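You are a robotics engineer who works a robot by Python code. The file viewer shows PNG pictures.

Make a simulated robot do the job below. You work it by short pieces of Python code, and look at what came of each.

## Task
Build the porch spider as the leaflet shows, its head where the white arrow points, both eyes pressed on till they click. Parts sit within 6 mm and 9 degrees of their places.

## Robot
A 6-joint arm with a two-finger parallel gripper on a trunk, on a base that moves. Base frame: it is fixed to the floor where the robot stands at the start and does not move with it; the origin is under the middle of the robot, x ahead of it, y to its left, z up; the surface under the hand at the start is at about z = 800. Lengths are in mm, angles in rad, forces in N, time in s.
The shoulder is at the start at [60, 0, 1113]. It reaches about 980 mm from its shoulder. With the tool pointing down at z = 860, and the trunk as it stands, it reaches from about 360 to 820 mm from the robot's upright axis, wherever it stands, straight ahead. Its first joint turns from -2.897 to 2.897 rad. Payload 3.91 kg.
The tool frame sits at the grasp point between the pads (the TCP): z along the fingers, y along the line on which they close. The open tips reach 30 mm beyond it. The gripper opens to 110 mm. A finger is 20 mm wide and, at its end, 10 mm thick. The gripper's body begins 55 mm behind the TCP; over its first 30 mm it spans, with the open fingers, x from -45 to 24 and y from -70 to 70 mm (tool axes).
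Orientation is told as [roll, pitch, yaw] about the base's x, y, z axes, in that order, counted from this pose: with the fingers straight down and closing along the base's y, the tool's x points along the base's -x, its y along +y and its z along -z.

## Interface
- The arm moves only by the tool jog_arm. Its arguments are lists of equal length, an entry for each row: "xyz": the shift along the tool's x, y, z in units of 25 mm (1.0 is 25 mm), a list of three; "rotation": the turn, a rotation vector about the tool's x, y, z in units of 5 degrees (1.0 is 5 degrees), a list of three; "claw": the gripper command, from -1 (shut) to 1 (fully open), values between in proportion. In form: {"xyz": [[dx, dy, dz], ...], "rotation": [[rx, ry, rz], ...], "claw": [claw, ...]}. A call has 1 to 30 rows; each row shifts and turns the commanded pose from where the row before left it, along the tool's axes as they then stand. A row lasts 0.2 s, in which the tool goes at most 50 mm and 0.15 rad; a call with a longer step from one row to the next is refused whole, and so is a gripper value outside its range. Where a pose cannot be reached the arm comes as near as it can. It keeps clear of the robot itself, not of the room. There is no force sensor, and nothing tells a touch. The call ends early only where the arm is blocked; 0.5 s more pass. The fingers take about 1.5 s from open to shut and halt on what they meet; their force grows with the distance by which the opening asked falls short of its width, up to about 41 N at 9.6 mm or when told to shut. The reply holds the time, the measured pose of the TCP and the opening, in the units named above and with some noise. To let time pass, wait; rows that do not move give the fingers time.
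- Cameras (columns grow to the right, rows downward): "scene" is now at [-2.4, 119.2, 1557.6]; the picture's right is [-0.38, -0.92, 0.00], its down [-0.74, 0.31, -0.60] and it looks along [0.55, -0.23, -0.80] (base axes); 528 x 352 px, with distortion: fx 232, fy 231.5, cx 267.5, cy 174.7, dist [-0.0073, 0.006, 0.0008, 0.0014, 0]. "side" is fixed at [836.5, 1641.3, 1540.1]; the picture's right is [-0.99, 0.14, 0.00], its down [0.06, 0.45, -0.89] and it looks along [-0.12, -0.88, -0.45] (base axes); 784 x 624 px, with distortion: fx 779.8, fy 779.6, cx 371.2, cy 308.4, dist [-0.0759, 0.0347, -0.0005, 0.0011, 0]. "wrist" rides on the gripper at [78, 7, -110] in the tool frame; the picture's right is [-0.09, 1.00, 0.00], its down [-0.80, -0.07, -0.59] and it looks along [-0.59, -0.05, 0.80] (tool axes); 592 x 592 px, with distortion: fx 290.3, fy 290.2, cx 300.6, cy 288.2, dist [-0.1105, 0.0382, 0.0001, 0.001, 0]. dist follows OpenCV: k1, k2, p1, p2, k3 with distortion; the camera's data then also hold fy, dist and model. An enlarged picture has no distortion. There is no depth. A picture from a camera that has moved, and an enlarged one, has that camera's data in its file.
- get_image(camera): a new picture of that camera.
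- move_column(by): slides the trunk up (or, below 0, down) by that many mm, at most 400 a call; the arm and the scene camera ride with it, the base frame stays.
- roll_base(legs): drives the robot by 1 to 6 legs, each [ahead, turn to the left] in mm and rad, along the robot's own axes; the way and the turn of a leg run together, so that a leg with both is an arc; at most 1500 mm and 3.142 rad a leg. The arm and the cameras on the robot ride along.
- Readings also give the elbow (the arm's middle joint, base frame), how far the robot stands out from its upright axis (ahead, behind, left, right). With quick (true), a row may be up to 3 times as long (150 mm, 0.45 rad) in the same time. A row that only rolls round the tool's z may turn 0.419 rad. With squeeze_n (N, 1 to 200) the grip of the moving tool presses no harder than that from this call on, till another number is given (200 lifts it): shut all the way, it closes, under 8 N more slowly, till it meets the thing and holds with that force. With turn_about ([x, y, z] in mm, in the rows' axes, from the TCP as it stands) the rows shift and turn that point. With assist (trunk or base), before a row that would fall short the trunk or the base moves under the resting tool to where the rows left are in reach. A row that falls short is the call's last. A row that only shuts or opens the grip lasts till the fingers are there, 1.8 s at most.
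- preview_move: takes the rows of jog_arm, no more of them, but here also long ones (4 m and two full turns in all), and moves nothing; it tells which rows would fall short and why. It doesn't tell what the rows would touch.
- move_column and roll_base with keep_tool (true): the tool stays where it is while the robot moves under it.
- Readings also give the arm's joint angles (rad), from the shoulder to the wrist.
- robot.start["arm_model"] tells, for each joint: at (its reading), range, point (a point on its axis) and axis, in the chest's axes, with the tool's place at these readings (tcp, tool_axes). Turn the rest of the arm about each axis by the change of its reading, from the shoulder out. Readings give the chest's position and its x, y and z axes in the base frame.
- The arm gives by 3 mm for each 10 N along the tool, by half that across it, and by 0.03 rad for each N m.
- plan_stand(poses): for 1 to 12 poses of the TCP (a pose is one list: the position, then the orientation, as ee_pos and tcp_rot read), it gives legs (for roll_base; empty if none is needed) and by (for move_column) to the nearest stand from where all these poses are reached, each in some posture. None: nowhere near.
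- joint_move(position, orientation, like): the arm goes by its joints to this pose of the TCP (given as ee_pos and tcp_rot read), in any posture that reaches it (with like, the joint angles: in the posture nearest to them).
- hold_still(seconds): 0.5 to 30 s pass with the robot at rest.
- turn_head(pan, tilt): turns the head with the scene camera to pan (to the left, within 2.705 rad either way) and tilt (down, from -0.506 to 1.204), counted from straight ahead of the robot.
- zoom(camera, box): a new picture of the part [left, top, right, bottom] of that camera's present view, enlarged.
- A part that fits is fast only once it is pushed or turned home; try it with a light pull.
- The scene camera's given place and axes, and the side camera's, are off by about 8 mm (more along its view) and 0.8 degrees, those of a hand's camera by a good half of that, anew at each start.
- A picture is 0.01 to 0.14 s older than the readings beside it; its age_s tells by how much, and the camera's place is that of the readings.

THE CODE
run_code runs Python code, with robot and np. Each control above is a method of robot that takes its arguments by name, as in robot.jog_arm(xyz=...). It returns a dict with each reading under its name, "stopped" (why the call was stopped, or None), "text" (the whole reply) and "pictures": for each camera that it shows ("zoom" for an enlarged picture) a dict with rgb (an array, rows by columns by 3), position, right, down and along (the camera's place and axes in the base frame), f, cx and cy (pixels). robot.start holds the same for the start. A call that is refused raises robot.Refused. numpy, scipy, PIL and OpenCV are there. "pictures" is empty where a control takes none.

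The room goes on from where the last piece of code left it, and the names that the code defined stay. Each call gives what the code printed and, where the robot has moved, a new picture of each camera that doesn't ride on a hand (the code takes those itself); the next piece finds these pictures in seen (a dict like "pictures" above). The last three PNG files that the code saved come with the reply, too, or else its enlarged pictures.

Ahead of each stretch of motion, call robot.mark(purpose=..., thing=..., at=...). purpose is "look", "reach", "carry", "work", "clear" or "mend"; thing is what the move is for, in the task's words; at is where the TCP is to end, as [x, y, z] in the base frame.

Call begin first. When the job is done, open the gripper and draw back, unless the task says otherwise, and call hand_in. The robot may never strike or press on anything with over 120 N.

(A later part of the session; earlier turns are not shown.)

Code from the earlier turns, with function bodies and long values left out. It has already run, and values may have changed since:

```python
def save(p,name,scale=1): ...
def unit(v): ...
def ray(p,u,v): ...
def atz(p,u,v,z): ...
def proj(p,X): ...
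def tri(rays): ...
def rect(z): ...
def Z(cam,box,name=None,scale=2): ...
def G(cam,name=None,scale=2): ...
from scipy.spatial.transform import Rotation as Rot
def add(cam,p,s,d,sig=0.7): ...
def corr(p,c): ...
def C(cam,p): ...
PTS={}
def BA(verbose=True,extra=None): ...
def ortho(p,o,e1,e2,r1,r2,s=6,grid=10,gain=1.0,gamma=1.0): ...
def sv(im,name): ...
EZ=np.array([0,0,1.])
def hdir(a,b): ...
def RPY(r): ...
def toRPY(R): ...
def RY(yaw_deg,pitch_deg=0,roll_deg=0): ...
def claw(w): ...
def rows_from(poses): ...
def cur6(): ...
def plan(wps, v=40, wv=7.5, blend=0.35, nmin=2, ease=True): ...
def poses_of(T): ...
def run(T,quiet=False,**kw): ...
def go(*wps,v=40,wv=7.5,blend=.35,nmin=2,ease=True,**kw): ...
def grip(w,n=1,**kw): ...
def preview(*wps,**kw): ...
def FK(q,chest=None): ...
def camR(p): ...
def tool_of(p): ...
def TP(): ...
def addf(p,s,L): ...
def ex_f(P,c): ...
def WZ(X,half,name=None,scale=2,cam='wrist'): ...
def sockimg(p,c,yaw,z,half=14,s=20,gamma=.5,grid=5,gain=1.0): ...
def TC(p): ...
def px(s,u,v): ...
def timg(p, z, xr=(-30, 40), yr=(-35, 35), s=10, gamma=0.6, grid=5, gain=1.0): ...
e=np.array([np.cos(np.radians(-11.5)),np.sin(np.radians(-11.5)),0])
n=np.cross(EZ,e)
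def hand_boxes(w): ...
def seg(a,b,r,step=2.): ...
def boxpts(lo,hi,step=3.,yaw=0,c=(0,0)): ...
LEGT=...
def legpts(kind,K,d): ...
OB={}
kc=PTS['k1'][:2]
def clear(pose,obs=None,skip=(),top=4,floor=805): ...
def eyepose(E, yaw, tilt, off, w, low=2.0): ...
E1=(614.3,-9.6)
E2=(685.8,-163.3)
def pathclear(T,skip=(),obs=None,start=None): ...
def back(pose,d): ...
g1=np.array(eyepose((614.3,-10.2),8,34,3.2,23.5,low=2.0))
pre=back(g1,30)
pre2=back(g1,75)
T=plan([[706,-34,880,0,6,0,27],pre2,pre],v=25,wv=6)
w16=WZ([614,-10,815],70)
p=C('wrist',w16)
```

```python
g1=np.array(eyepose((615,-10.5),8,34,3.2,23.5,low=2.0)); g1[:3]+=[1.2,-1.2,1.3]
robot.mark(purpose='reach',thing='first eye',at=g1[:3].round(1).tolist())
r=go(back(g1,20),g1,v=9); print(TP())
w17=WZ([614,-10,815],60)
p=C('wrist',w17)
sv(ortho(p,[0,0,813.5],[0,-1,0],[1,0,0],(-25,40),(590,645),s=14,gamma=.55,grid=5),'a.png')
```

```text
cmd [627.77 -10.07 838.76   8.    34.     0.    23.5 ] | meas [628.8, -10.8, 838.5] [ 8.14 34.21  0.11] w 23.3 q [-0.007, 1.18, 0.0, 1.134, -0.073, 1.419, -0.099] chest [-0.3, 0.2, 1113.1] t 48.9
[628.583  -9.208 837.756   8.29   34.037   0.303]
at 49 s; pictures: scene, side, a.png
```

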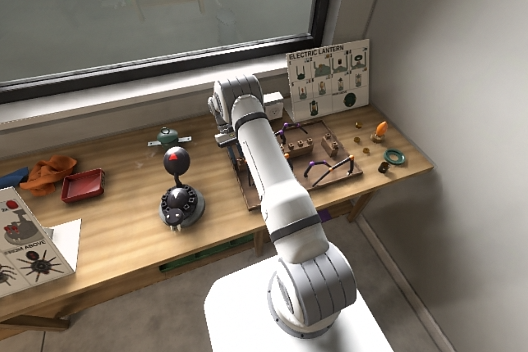

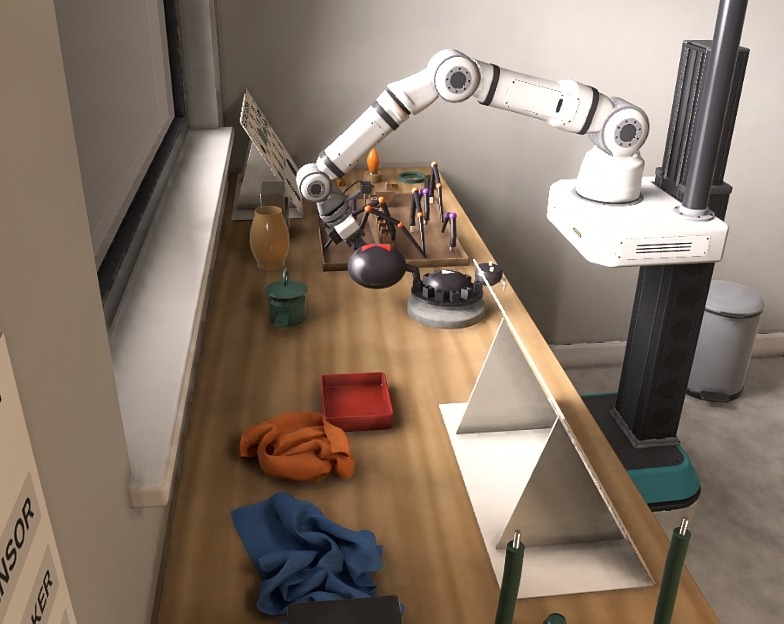

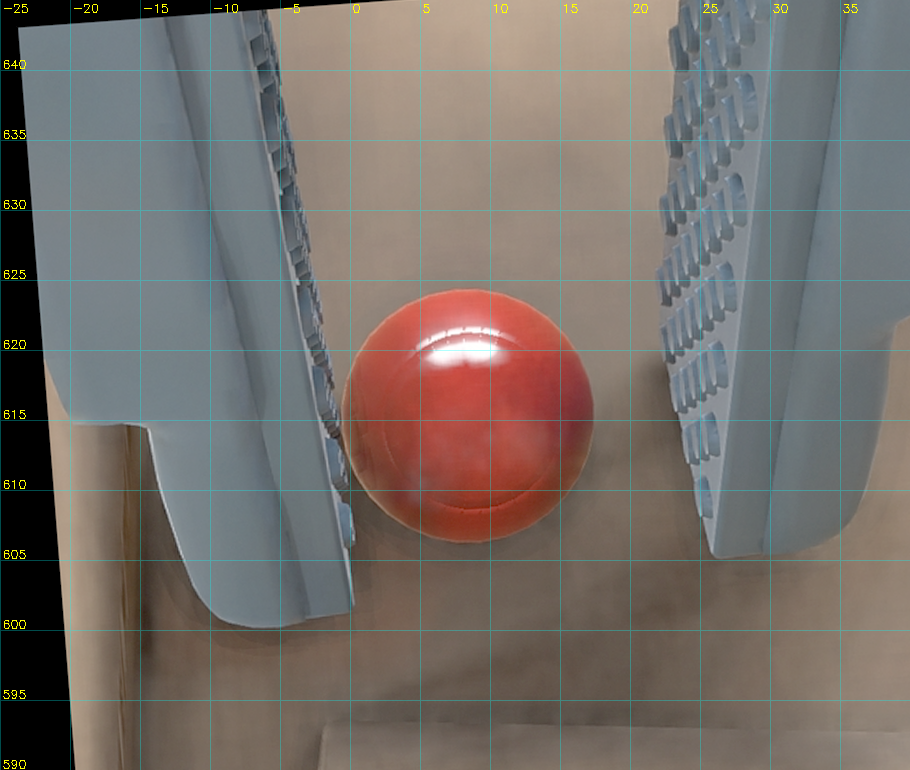

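```python
t=cur6(); t[1]+=1.5; t[6]=19.5
t2=t.copy(); t2[6]=0
r=run([t,t2]); tpg=TP(); print(tpg)
w18=WZ([614,-10,815],60)
p=C('wrist',w18)
sv(ortho(p,[0,0,813.5],[0,-1,0],[1,0,0],(-15,35),(590,640),s=14,gamma=.55,grid=5),'a.png')
scH=WZ([407,259,895],25,'b.png',2,'scene')
sdH=WZ([407,259,895],25,'c.png',1.3,'side')
```

```text
cmd [627.77  -8.57 838.76   8.    34.    -0.     0.  ] | meas [627.0, -7.2, 838.3] [ 8.14 34.21  0.11] w 16.6 q [-0.01, 1.176, 0.0, 1.14, -0.072, 1.417, -0.098] chest [-0.3, 0.2, 1113.1] t 49.8
[626.991  -9.377 839.158   8.307  33.99    0.311]
at 50 s; pictures: scene, side, a.png, b.png, c.png
```

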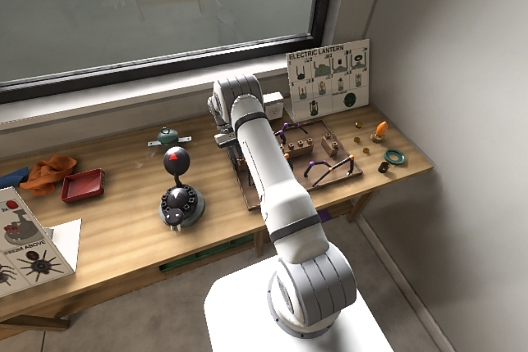

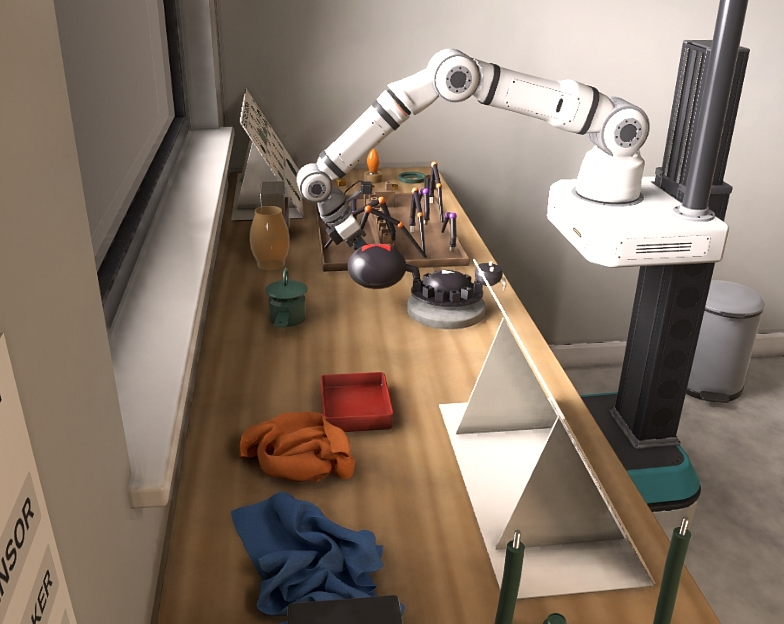

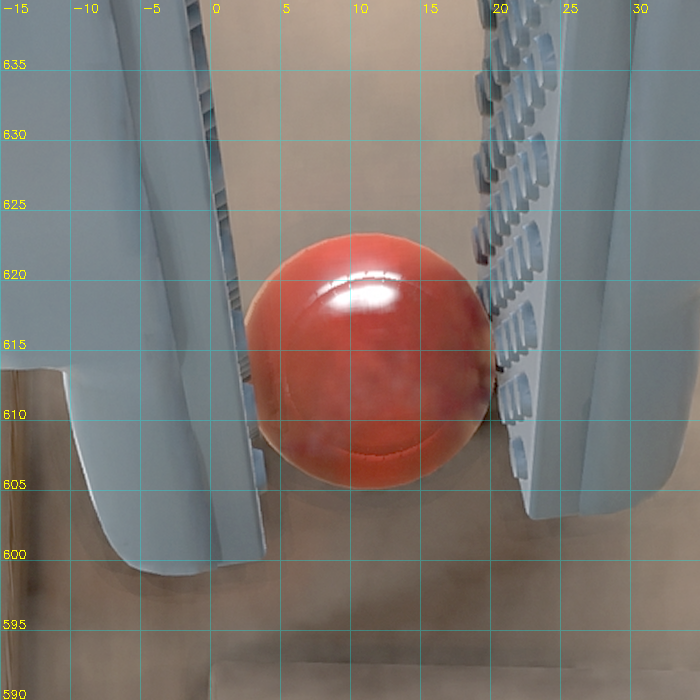

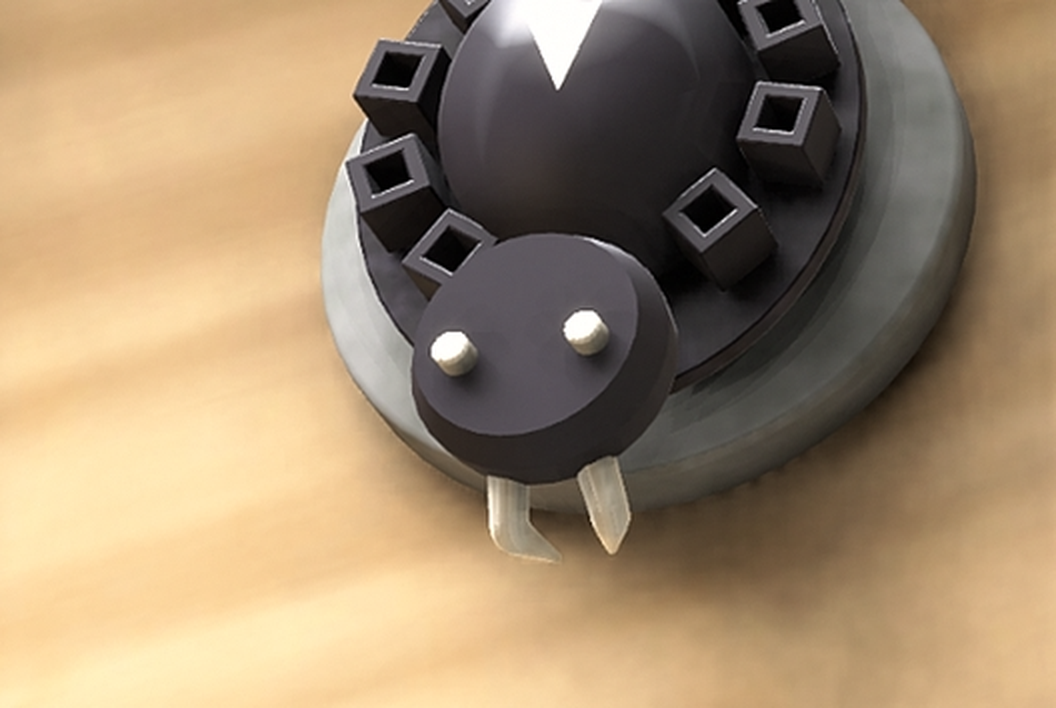

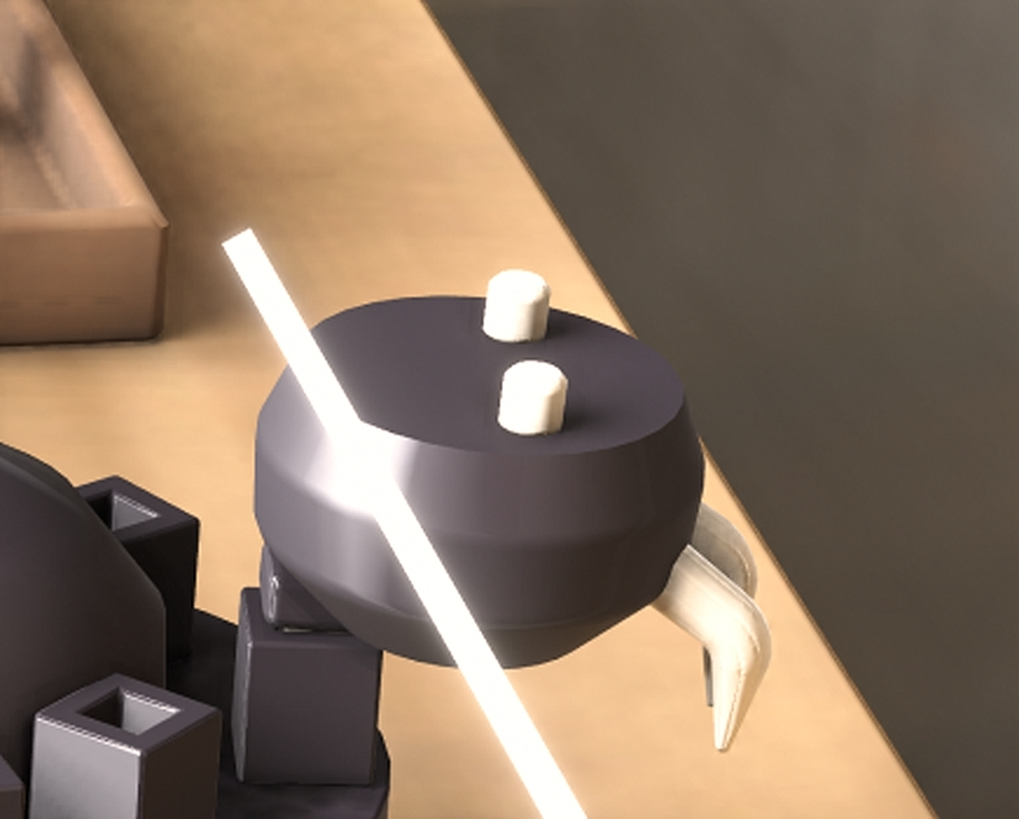

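```python
SL,res=tri([ray(C('side',sdH),*px(1.3,535,371)),ray(C('scene',scH),*px(2,450,347))]); print(SL,res)
SR,res=tri([ray(C('side',sdH),*px(1.3,518,280)),ray(C('scene',scH),*px(2,583,325))]); print(SR,res)
t_,R_=tool_of(w18)
eyeT=R_.T@(np.array([614.2,-11.35,805.3])-t_); print('eye bottom in tool',eyeT)
def tool_for(Xw,Xt,yaw,pitch,roll=0,w=0): return np.array([*(np.array(Xw)-RY(yaw,pitch,roll)@np.array(Xt)),yaw,pitch,roll,w])
# mounted parts as obstacles
BC=np.array([491.1,242.0]); BY=-11.5
def bodyP(f,l,z): return np.array([*BC,0])+f*e+l*n+z*EZ
OB['abd']=np.vstack([seg(bodyP(130,0,896),bodyP(158,0,896),46),seg(bodyP(62,0,868),bodyP(67,0,893),8),seg(bodyP(67,0,893),bodyP(90,0,897),8)])
OB['dome']=seg(bodyP(-10,0,853),bodyP(10,0,853),36)
OB['head']=np.array([[*bodyP(-81+22*np.cos(a_),22*np.sin(a_),z_),5.5] for a_ in np.linspace(0,6.28,30) for z_ in (880,886,892)])
hov=tool_for(SR+[0,0,6],eyeT,-11.5,31.5); hov[:3]+=[1.5,-0.7,0]; print(hov,clear(hov))
c0=cur6(); up=back(c0,85)
mid=np.array([660,30,1005,5,33,0,0]); top=hov.copy(); top[2]+=65
T=plan([up,mid,top,hov],v=38); print(pathclear(T))
print(robot.preview_move(**rows_from(poses_of(T)))['text'])
robot.mark(purpose='carry',thing='first eye',at=hov[:3].round(1).tolist())
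r=run(T); print(TP())
w19=WZ(SR+[3,8,0],70,'a.png',1.5)
sd20=WZ(SR,25,'b.png',1.3,'side')
```

```text
[409.148 272.43  907.347] [0.2351505076804376, 0.23515050768044043]
[403.758 244.892 907.261] [0.14147013156242538, 0.14147013156235774]
eye bottom in tool [-8.198 -0.296 35.307]
[416.544 242.197 947.649 -11.5    31.5     0.      0.   ] [(18.8, 'head', 'tip-'), (58.0, 'dome', 'tip+'), (97.9, 'abd', 'box'), (111.3, 'floor', '')]
[(7.2, 'floor', ''), (11.9, 'rack', 'tip+'), (12.3, 'wallL', 'tip+'), (15.6, 'O1', 'body'), (18.8, 'head', 'tip-'), (32.1, 'O2', 'body')]
every row is in reach
cmd [416.54 242.2  947.65 -11.5   31.5    0.     0.  ] | meas [417.3, 242.4, 945.6] [-11.69  31.4   -0.17] w 16.6 q [-0.447, 0.654, 0.0, 1.894, 0.365, 1.075, 0.396] chest [-0.5, 0.2, 1113.1] t 53.8
[415.146 242.347 946.487 -11.566  31.3     0.002]
at 54 s; pictures: scene, side, a.png, b.png
```

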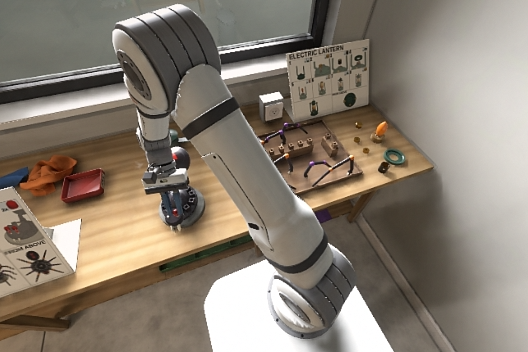

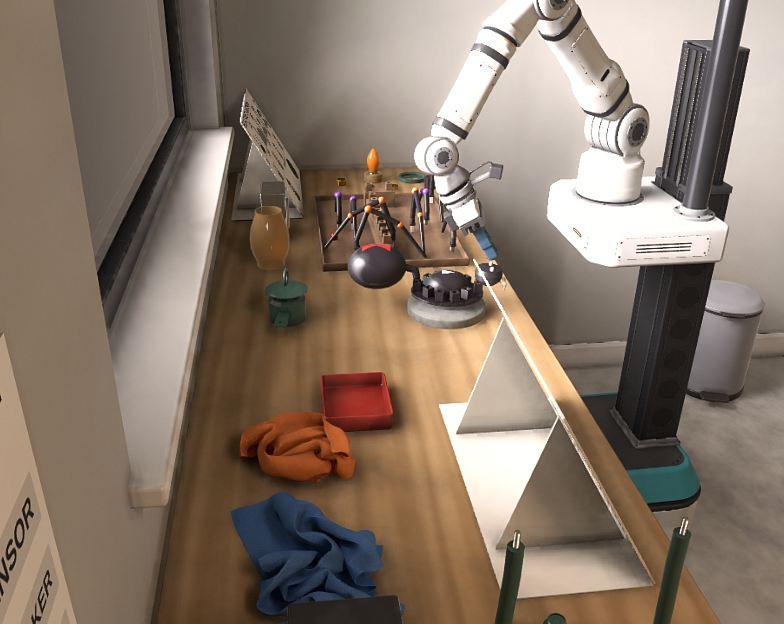

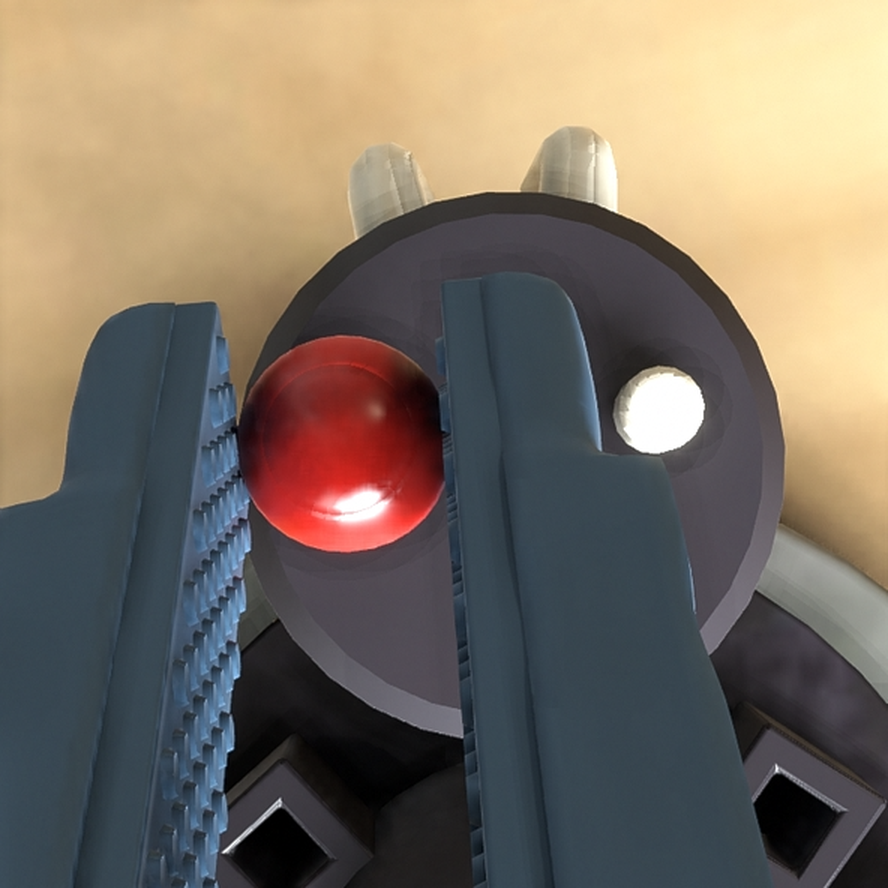

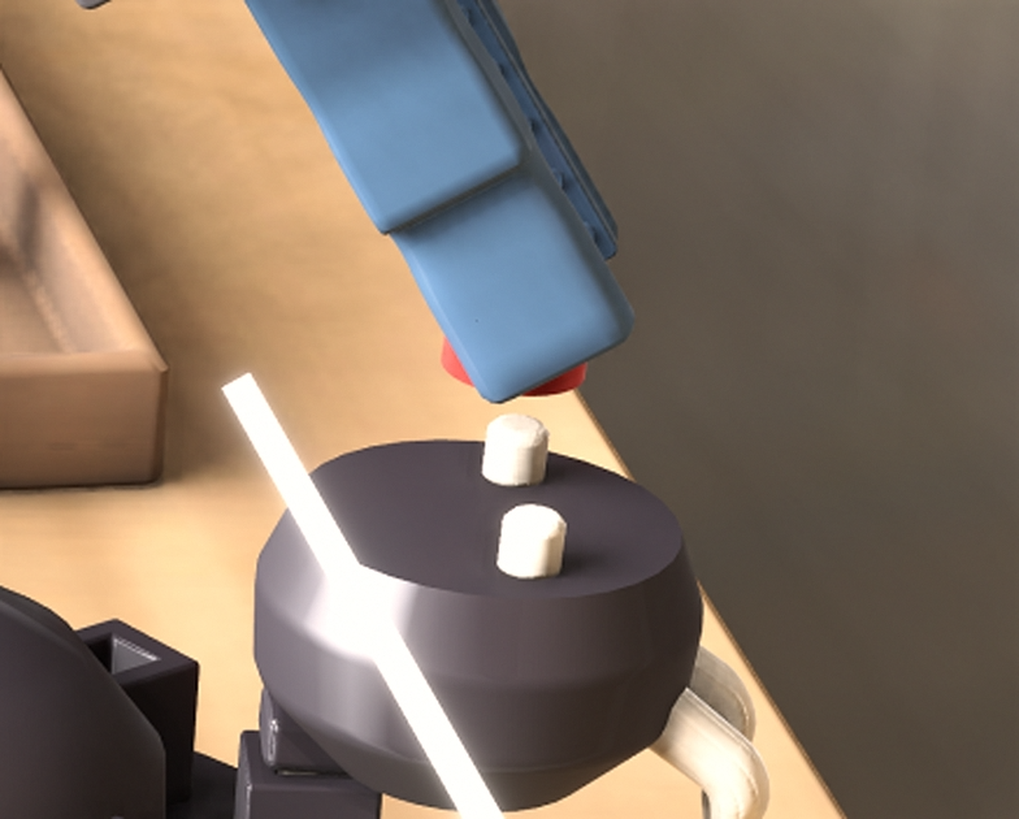

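```python
p=C('wrist',w19)
def wimg(p,c,z,yaw,r1,r2,s=14,gamma=.55,grid=5):
    e_=np.array([np.cos(np.radians(yaw)),np.sin(np.radians(yaw)),0]); n_=np.cross(EZ,e_)
    return ortho(p,[c[0],c[1],z],-n_,e_,r1,r2,s=s,gamma=gamma,grid=grid)
a=wimg(p,SR,907.2,-11.5,(-40,15),(-22,22),s=14); b=wimg(p,SR,920,-11.5,(-40,15),(-22,22),s=14)
sv(np.hstack([a,b]),'a.png')
sv(ortho(C('side',sd20),SR*[1,1,0],e,EZ,(-18,18),(890,925),s=22,gamma=.7,grid=5),'b.png')
sc20=WZ(SR,20,'c.png',2,'scene')
```

```text
at 54 s; pictures: a.png, b.png, c.png
```

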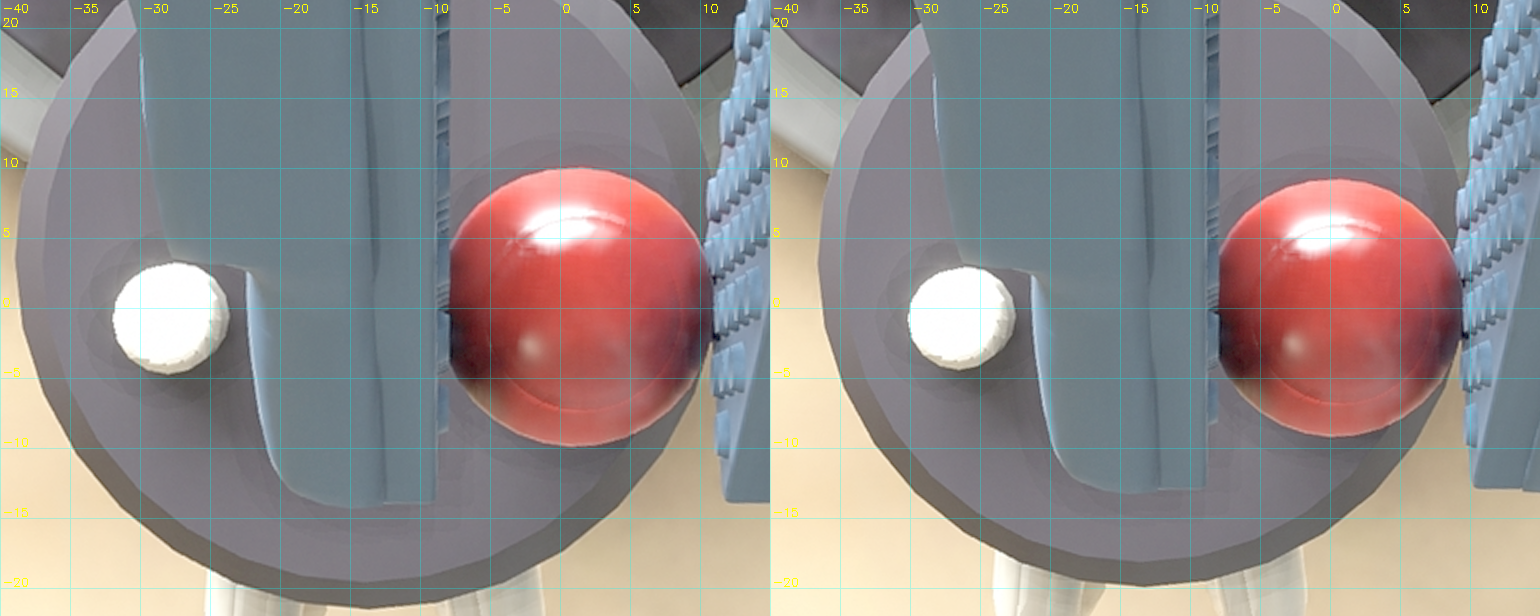

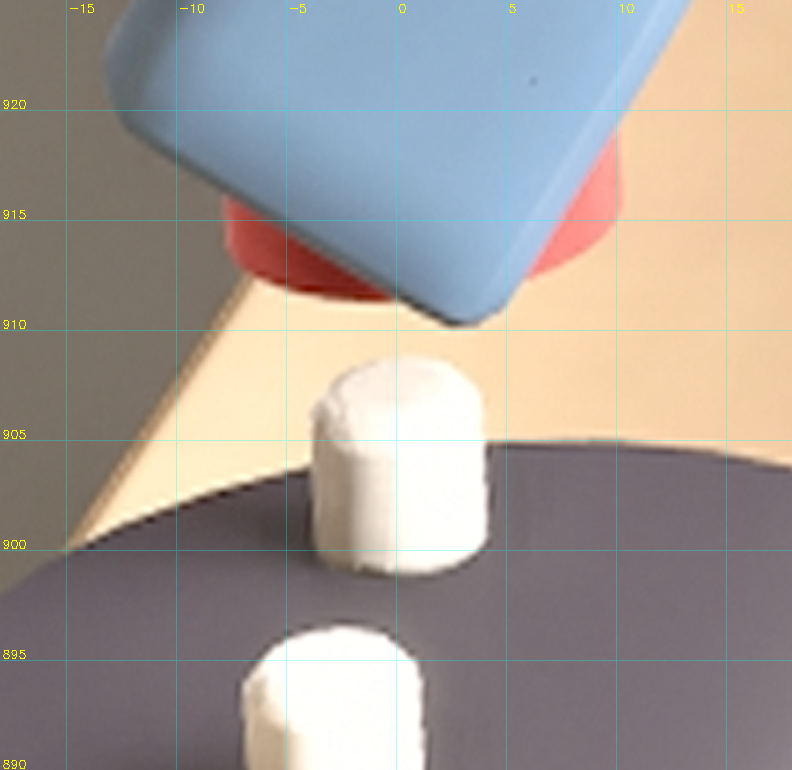

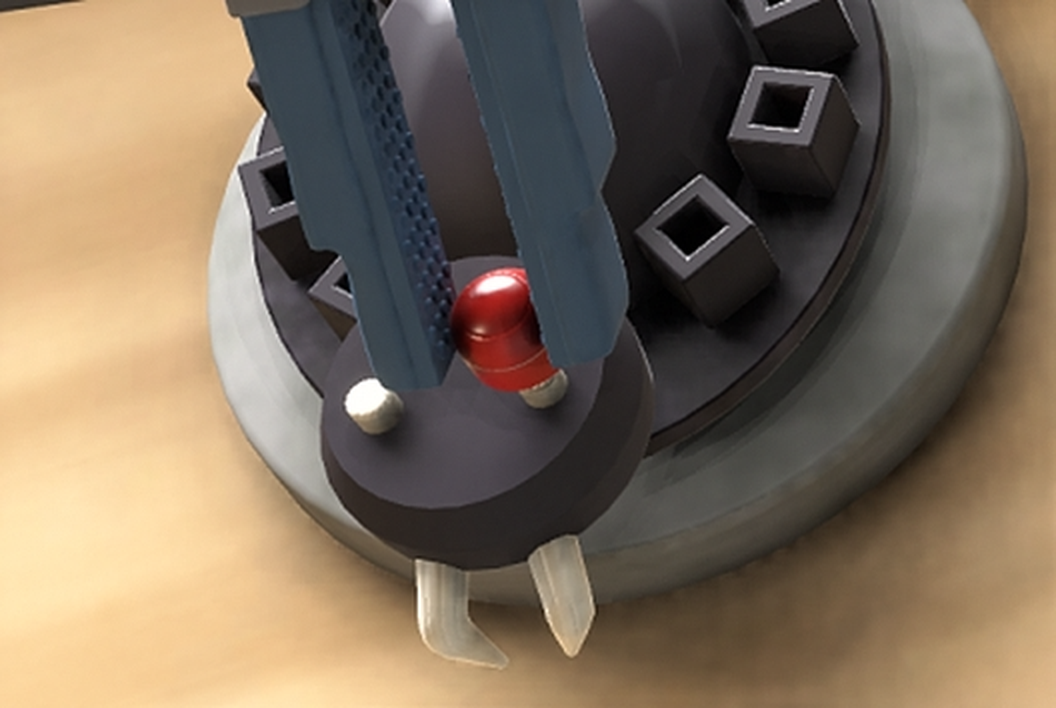

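```python
robot.mark(purpose='work',thing='first eye',at=[414.5,242.5,932])
t=cur6(); t[:3]+=-1.05*e
a=t.copy(); a[2]-=5; b=t.copy(); b[2]-=10.7
r=go(a,b,v=4)
sd21=WZ(SR,25,None,1.3,'side')
sv(ortho(C('side',sd21),SR*[1,1,0],e,EZ,(-18,18),(890,925),s=22,gamma=.7,grid=5),'b.png')
w20=WZ(SR+[3,8,0],70)
sv(wimg(C('wrist',w20),SR,910,-11.5,(-40,15),(-22,22),s=14),'a.png')
```

```text
cmd [415.52 242.41 936.95 -11.5   31.5    0.     0.  ] | meas [413.4, 243.0, 938.1] [-11.69  31.4   -0.17] w 16.6 q [-0.449, 0.67, 0.0, 1.901, 0.37, 1.054, 0.387] chest [-0.5, 0.2, 1113.1] t 54.9
at 55 s; pictures: scene, side, b.png, a.png
```

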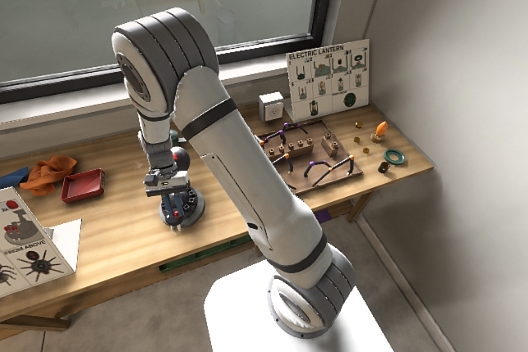

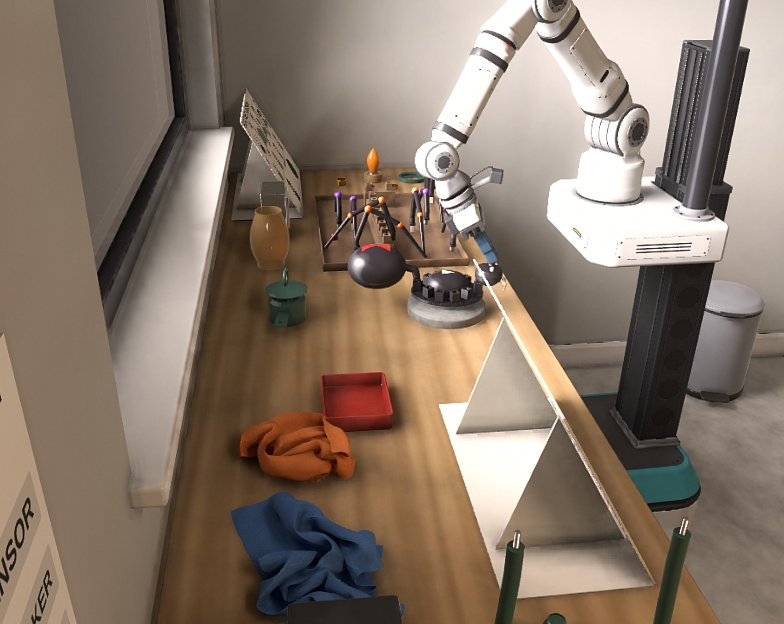

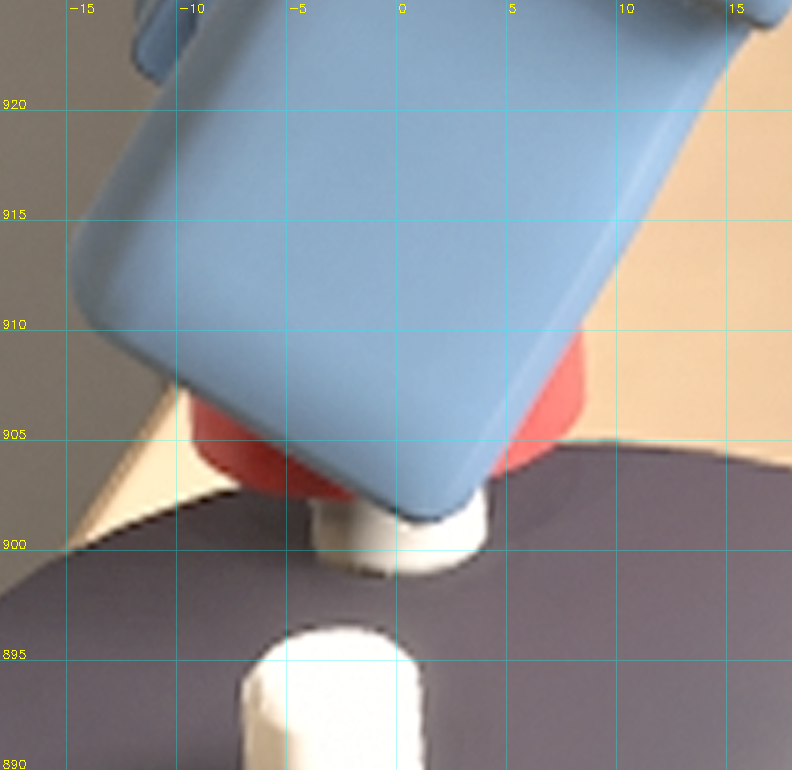

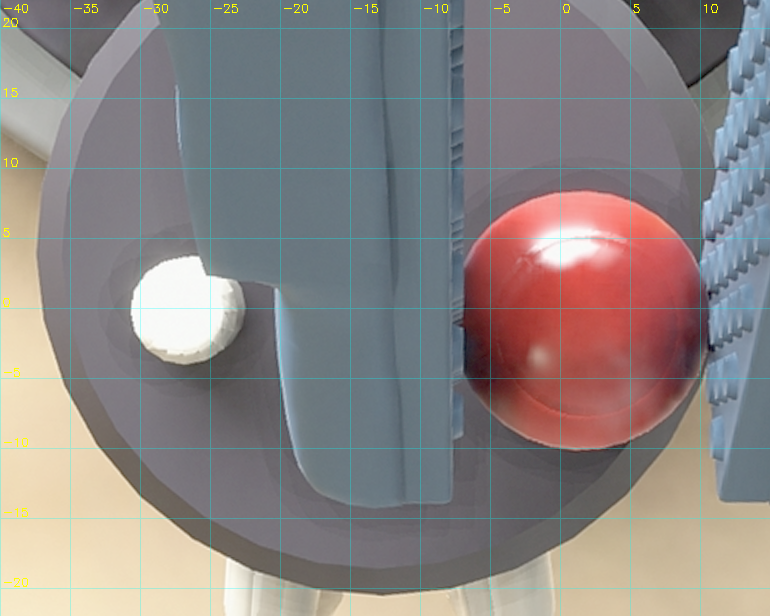

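```python
t=cur6(); t[:3]+=0.6*e
a=t.copy(); a[2]-=1; b=t.copy(); b[2]=927.5; b[:3]+=0.25*e
r=go(a,b,v=3)
sd22=WZ(SR,25,None,1.3,'side')
sv(ortho(C('side',sd22),SR*[1,1,0],e,EZ,(-18,18),(890,925),s=22,gamma=.7,grid=5),'b.png')
w21=WZ(SR+[3,8,0],70)
sv(wimg(C('wrist',w21),SR,907.2,-11.5,(-40,15),(-22,22),s=14),'a.png')
```

```text
cmd [416.35 242.24 927.5  -11.5   31.5    0.     0.  ] | meas [415.6, 245.1, 930.7] [-11.34  31.57   0.11] w 16.6 q [-0.447, 0.686, 0.0, 1.897, 0.377, 1.047, 0.375] chest [-0.9, 0.5, 1113.7] t 56.1
at 56 s; pictures: scene, side, b.png, a.png
```

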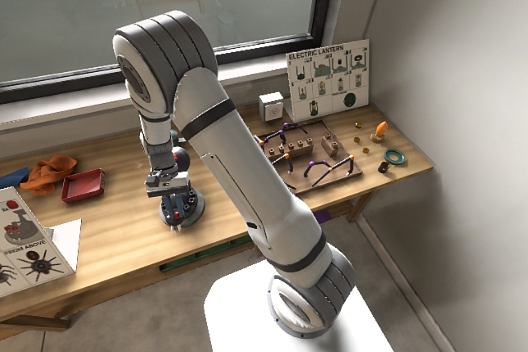

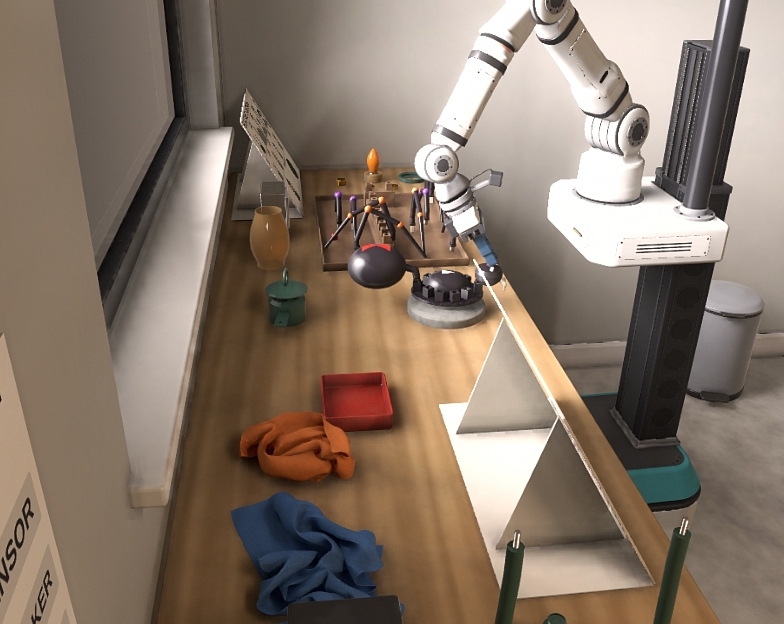

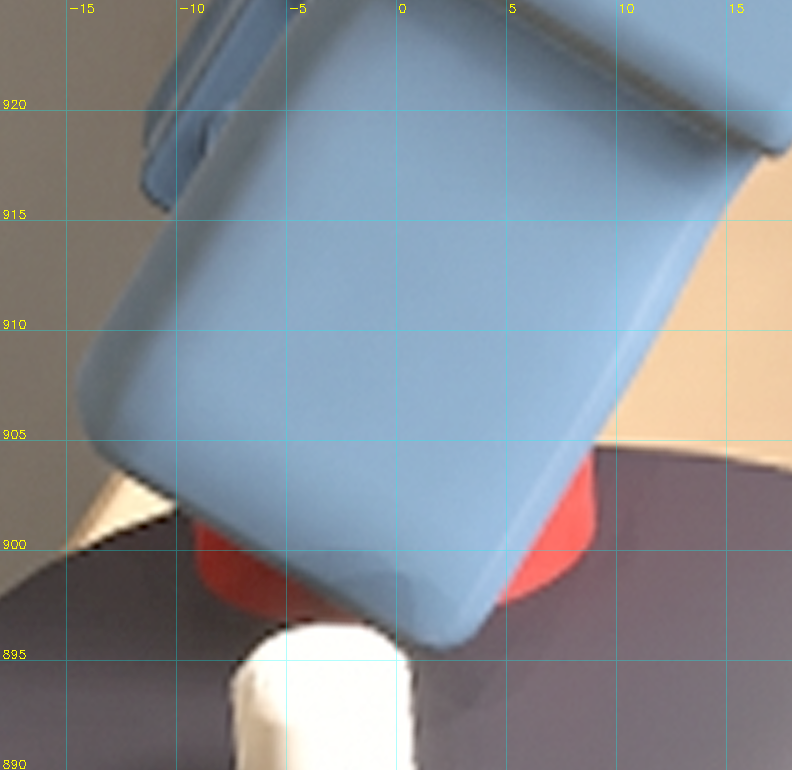

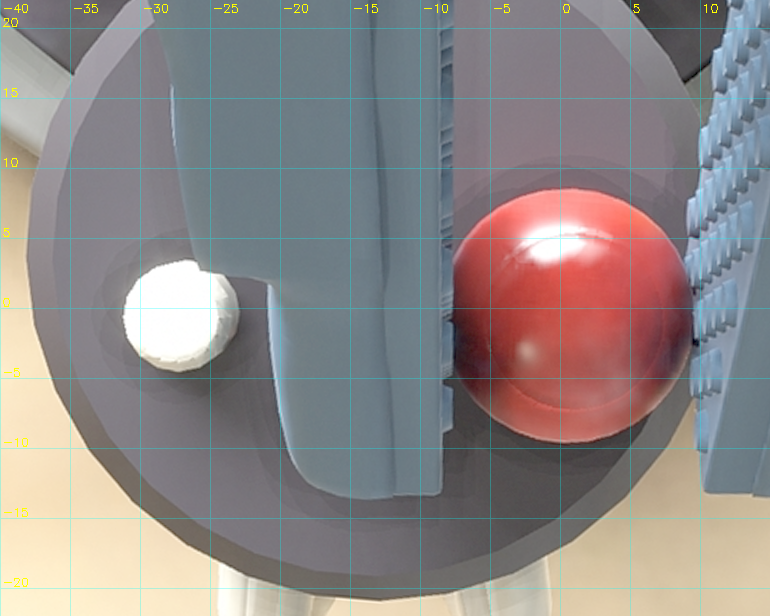

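```python
t=cur6(); t[2]=924
r=go(t,v=3)
sd23=WZ(SR-[0,0,15],25,None,1.3,'side')
t[2]=934.5
r=go(t,v=5)
sd24=WZ(SR-[0,0,15],25,None,1.3,'side')
sv(np.hstack([ortho(C('side',x),SR*[1,1,0],e,EZ,(-25,40),(850,920),s=11,gamma=.7,grid=5) for x in (sd23,sd24)]),'b.png')
```

```text
cmd [416.35 242.24 924.   -11.5   31.5    0.     0.  ] | meas [415.4, 244.8, 930.3] [-11.46  31.86   0.34] w 16.6 q [-0.445, 0.689, 0.0, 1.892, 0.379, 1.052, 0.374] chest [-0.5, -0.9, 1113.9] t 56.8
cmd [416.35 242.24 934.5  -11.5   31.5    0.     0.  ] | meas [415.3, 242.1, 934.0] [-11.75  31.57  -0.11] w 16.6 q [-0.447, 0.679, 0.0, 1.897, 0.372, 1.052, 0.386] chest [0.1, -0.1, 1112.6] t 58.2
at 58 s; pictures: scene, side, b.png
```

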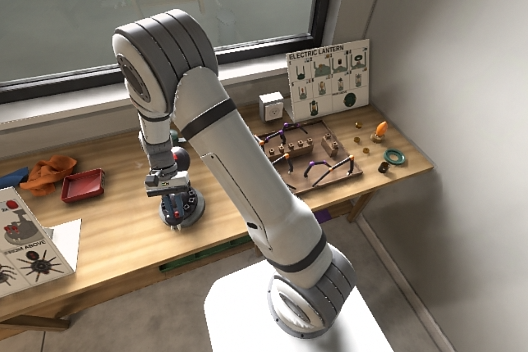

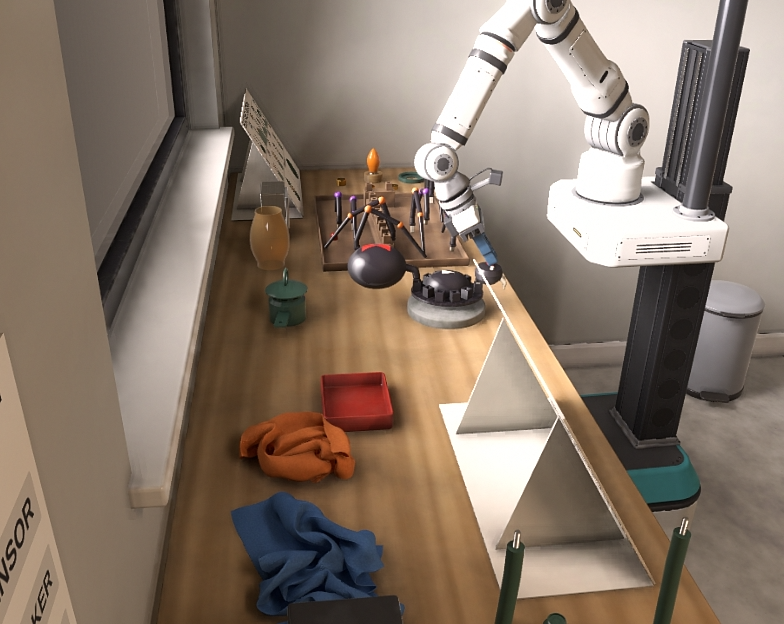

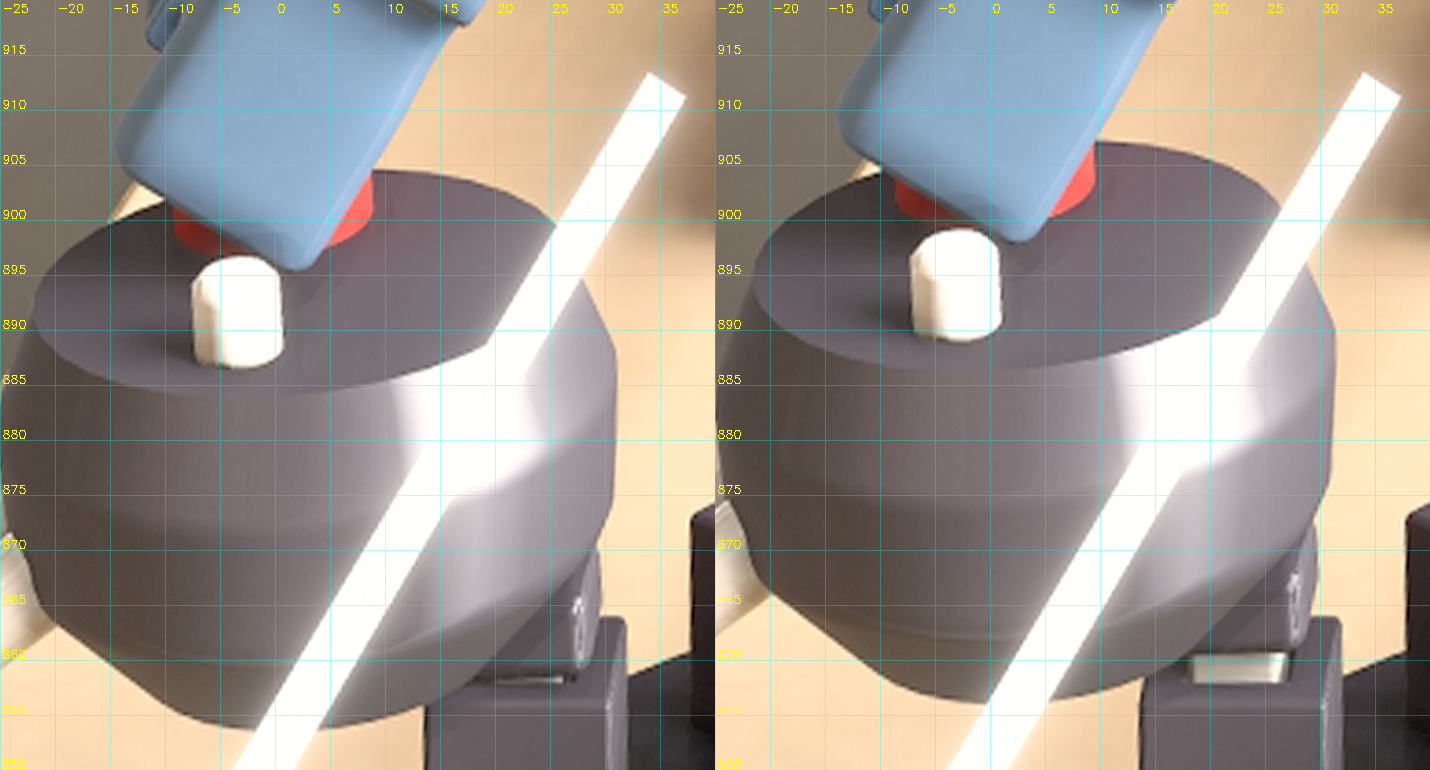

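```python
t=cur6(); t[2]=929.5
t2=t.copy(); t2[6]=22
r=run([t,t,t2],quiet=True)
robot.mark(purpose='clear',thing='first eye',at=[425,240,1000])
a=t2.copy(); a[2]=1000; a[0]+=6
g2=np.array(eyepose(E2,-7,0,11.5,30,low=2.5)); print(g2,clear(g2))
h2=g2.copy(); h2[2]=885; h3=g2.copy(); h3[2]=1000; h3[6]=34; h2[6]=34
T1=plan([a,h3,h2],v=42); print(pathclear(T1))
k=int(np.argmax(T1[:,2]>975))+1
r=run(T1[:k],quiet=True)
robot.mark(purpose='reach',thing='second eye',at=h2[:3].round(1).tolist())
r=run(T1[k:]); print(TP())
w22=G('wrist','a.png',1.5)
w22a=WZ([*E2,815],50)
sv(timg(w22a,885-813.5,(-30,25),(-25,25),s=14),'b.png')
sd25=WZ(SR-[0,0,15],25,None,1.3,'side')
sv(ortho(C('side',sd25),SR*[1,1,0],e,EZ,(-25,40),(850,925),s=11,gamma=.7,grid=5),'c.png')
```

```text
[ 687.289 -163.483  837.5     -7.       0.       0.      30.   ] [(2.5, 'floor', ''), (12.6, 'O2', 'body'), (14.8, 'P4', 'body'), (17.1, 'P3', 'body')]
[(7.4, 'head', 'tip-'), (29.3, 'O2', 'tip+'), (30.3, 'P4', 'tip-'), (32.5, 'P3', 'fin-'), (36.2, 'O1', 'tip+'), (39.5, 'wallF', 'tip+')]
cmd [ 687.29 -163.48  885.     -7.      0.      0.     34.  ] | meas [689.1, -163.7, 883.4] [-6.88  0.11 -0.06] w 33.8 q [0.255, 0.967, 0.0, 1.342, -0.002, 0.834, -0.133] chest [0.1, -0.2, 1112.6] t 63.6
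[ 687.779 -164.339  884.618   -6.746    0.062   -0.022]
at 64 s; pictures: scene, side, a.png, b.png, c.png
```

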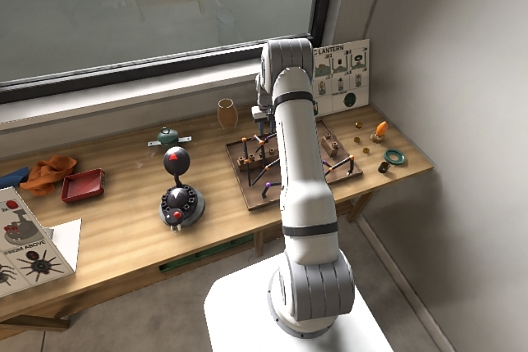

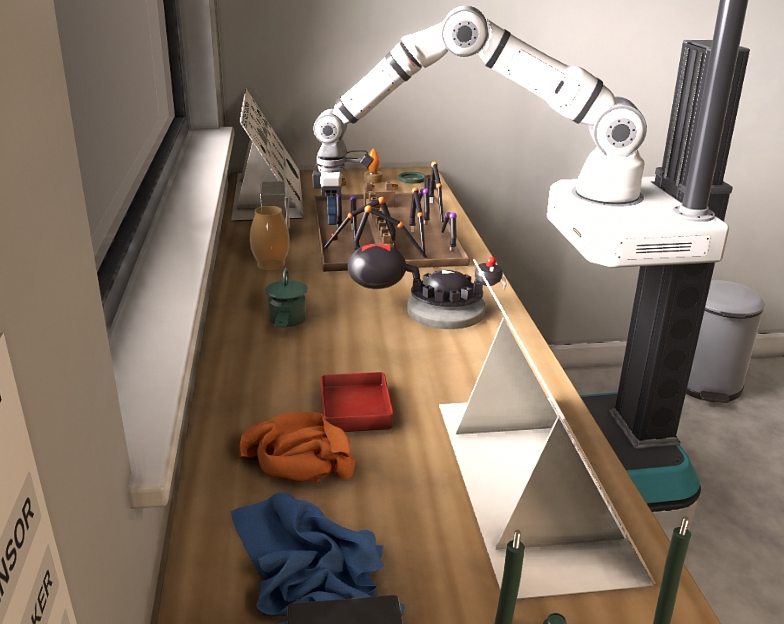

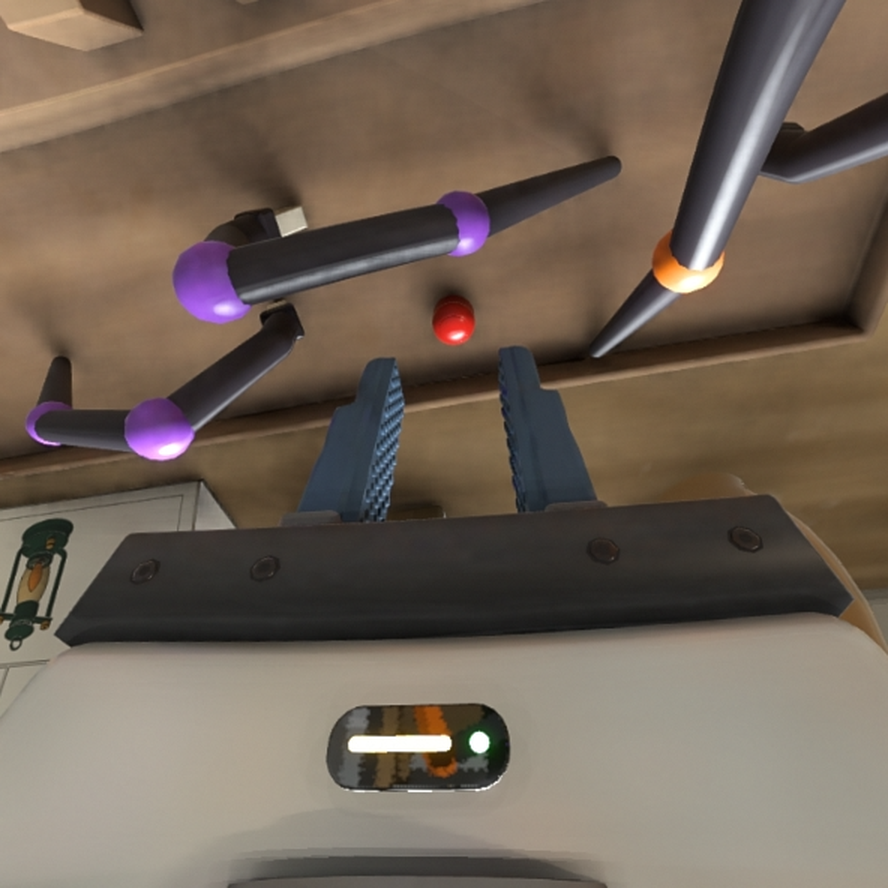

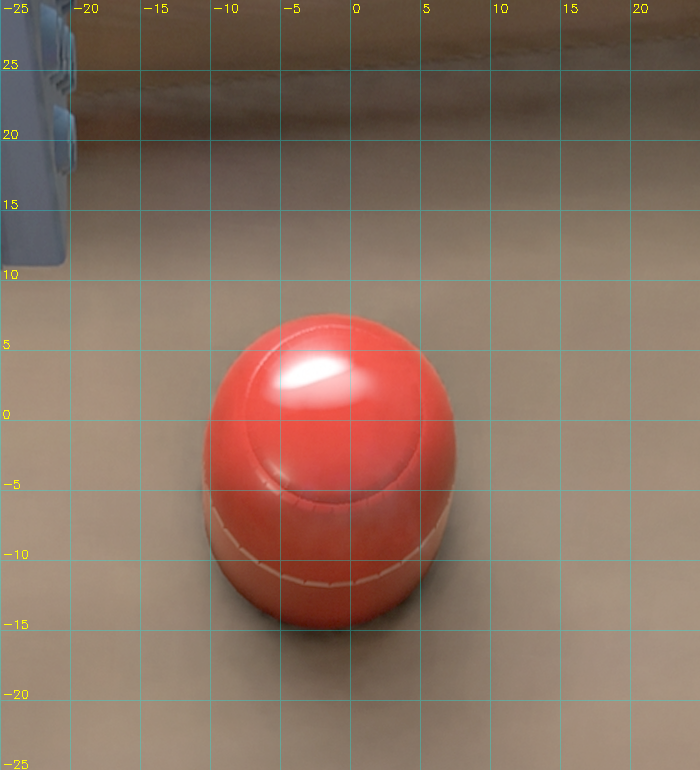

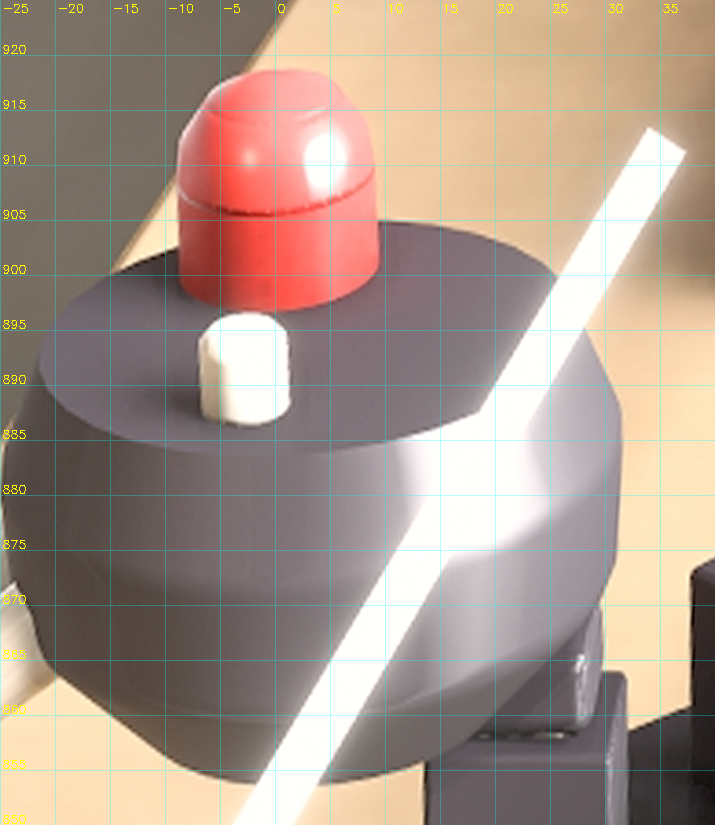

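```python
d_=np.array([np.cos(np.radians(-7)),np.sin(np.radians(-7)),0]); l_=np.cross(EZ,d_)
t=cur6(); t[:3]+=-1.3*d_+1.2*l_; a=t.copy(); a[2]=870; t[2]=838; t[6]=30
print(clear(t))
robot.mark(purpose='reach',thing='second eye',at=t[:3].round(1).tolist())
r=go(a,t,v=14); print(TP())
w23=WZ([*E2,815],50)
sv(timg(w23,838-813.5,(-20,20),(-25,25),s=14),'b.png')
w22b=G('wrist','a.png',1.2)
```

```text
[(3.0, 'floor', ''), (11.4, 'O2', 'body'), (15.8, 'P3', 'body'), (16.0, 'P4', 'body')]
cmd [ 686.14 -162.13  838.     -7.      0.      0.     30.  ] | meas [686.9, -161.5, 838.5] [-6.88  0.11 -0.06] w 30.7 q [0.253, 1.037, 0.0, 1.34, -0.002, 0.764, -0.131] chest [0.2, -0.2, 1112.6] t 65.0
[ 685.433 -161.889  838.363   -6.746    0.031   -0.044]
at 65 s; pictures: scene, side, b.png, a.png
```

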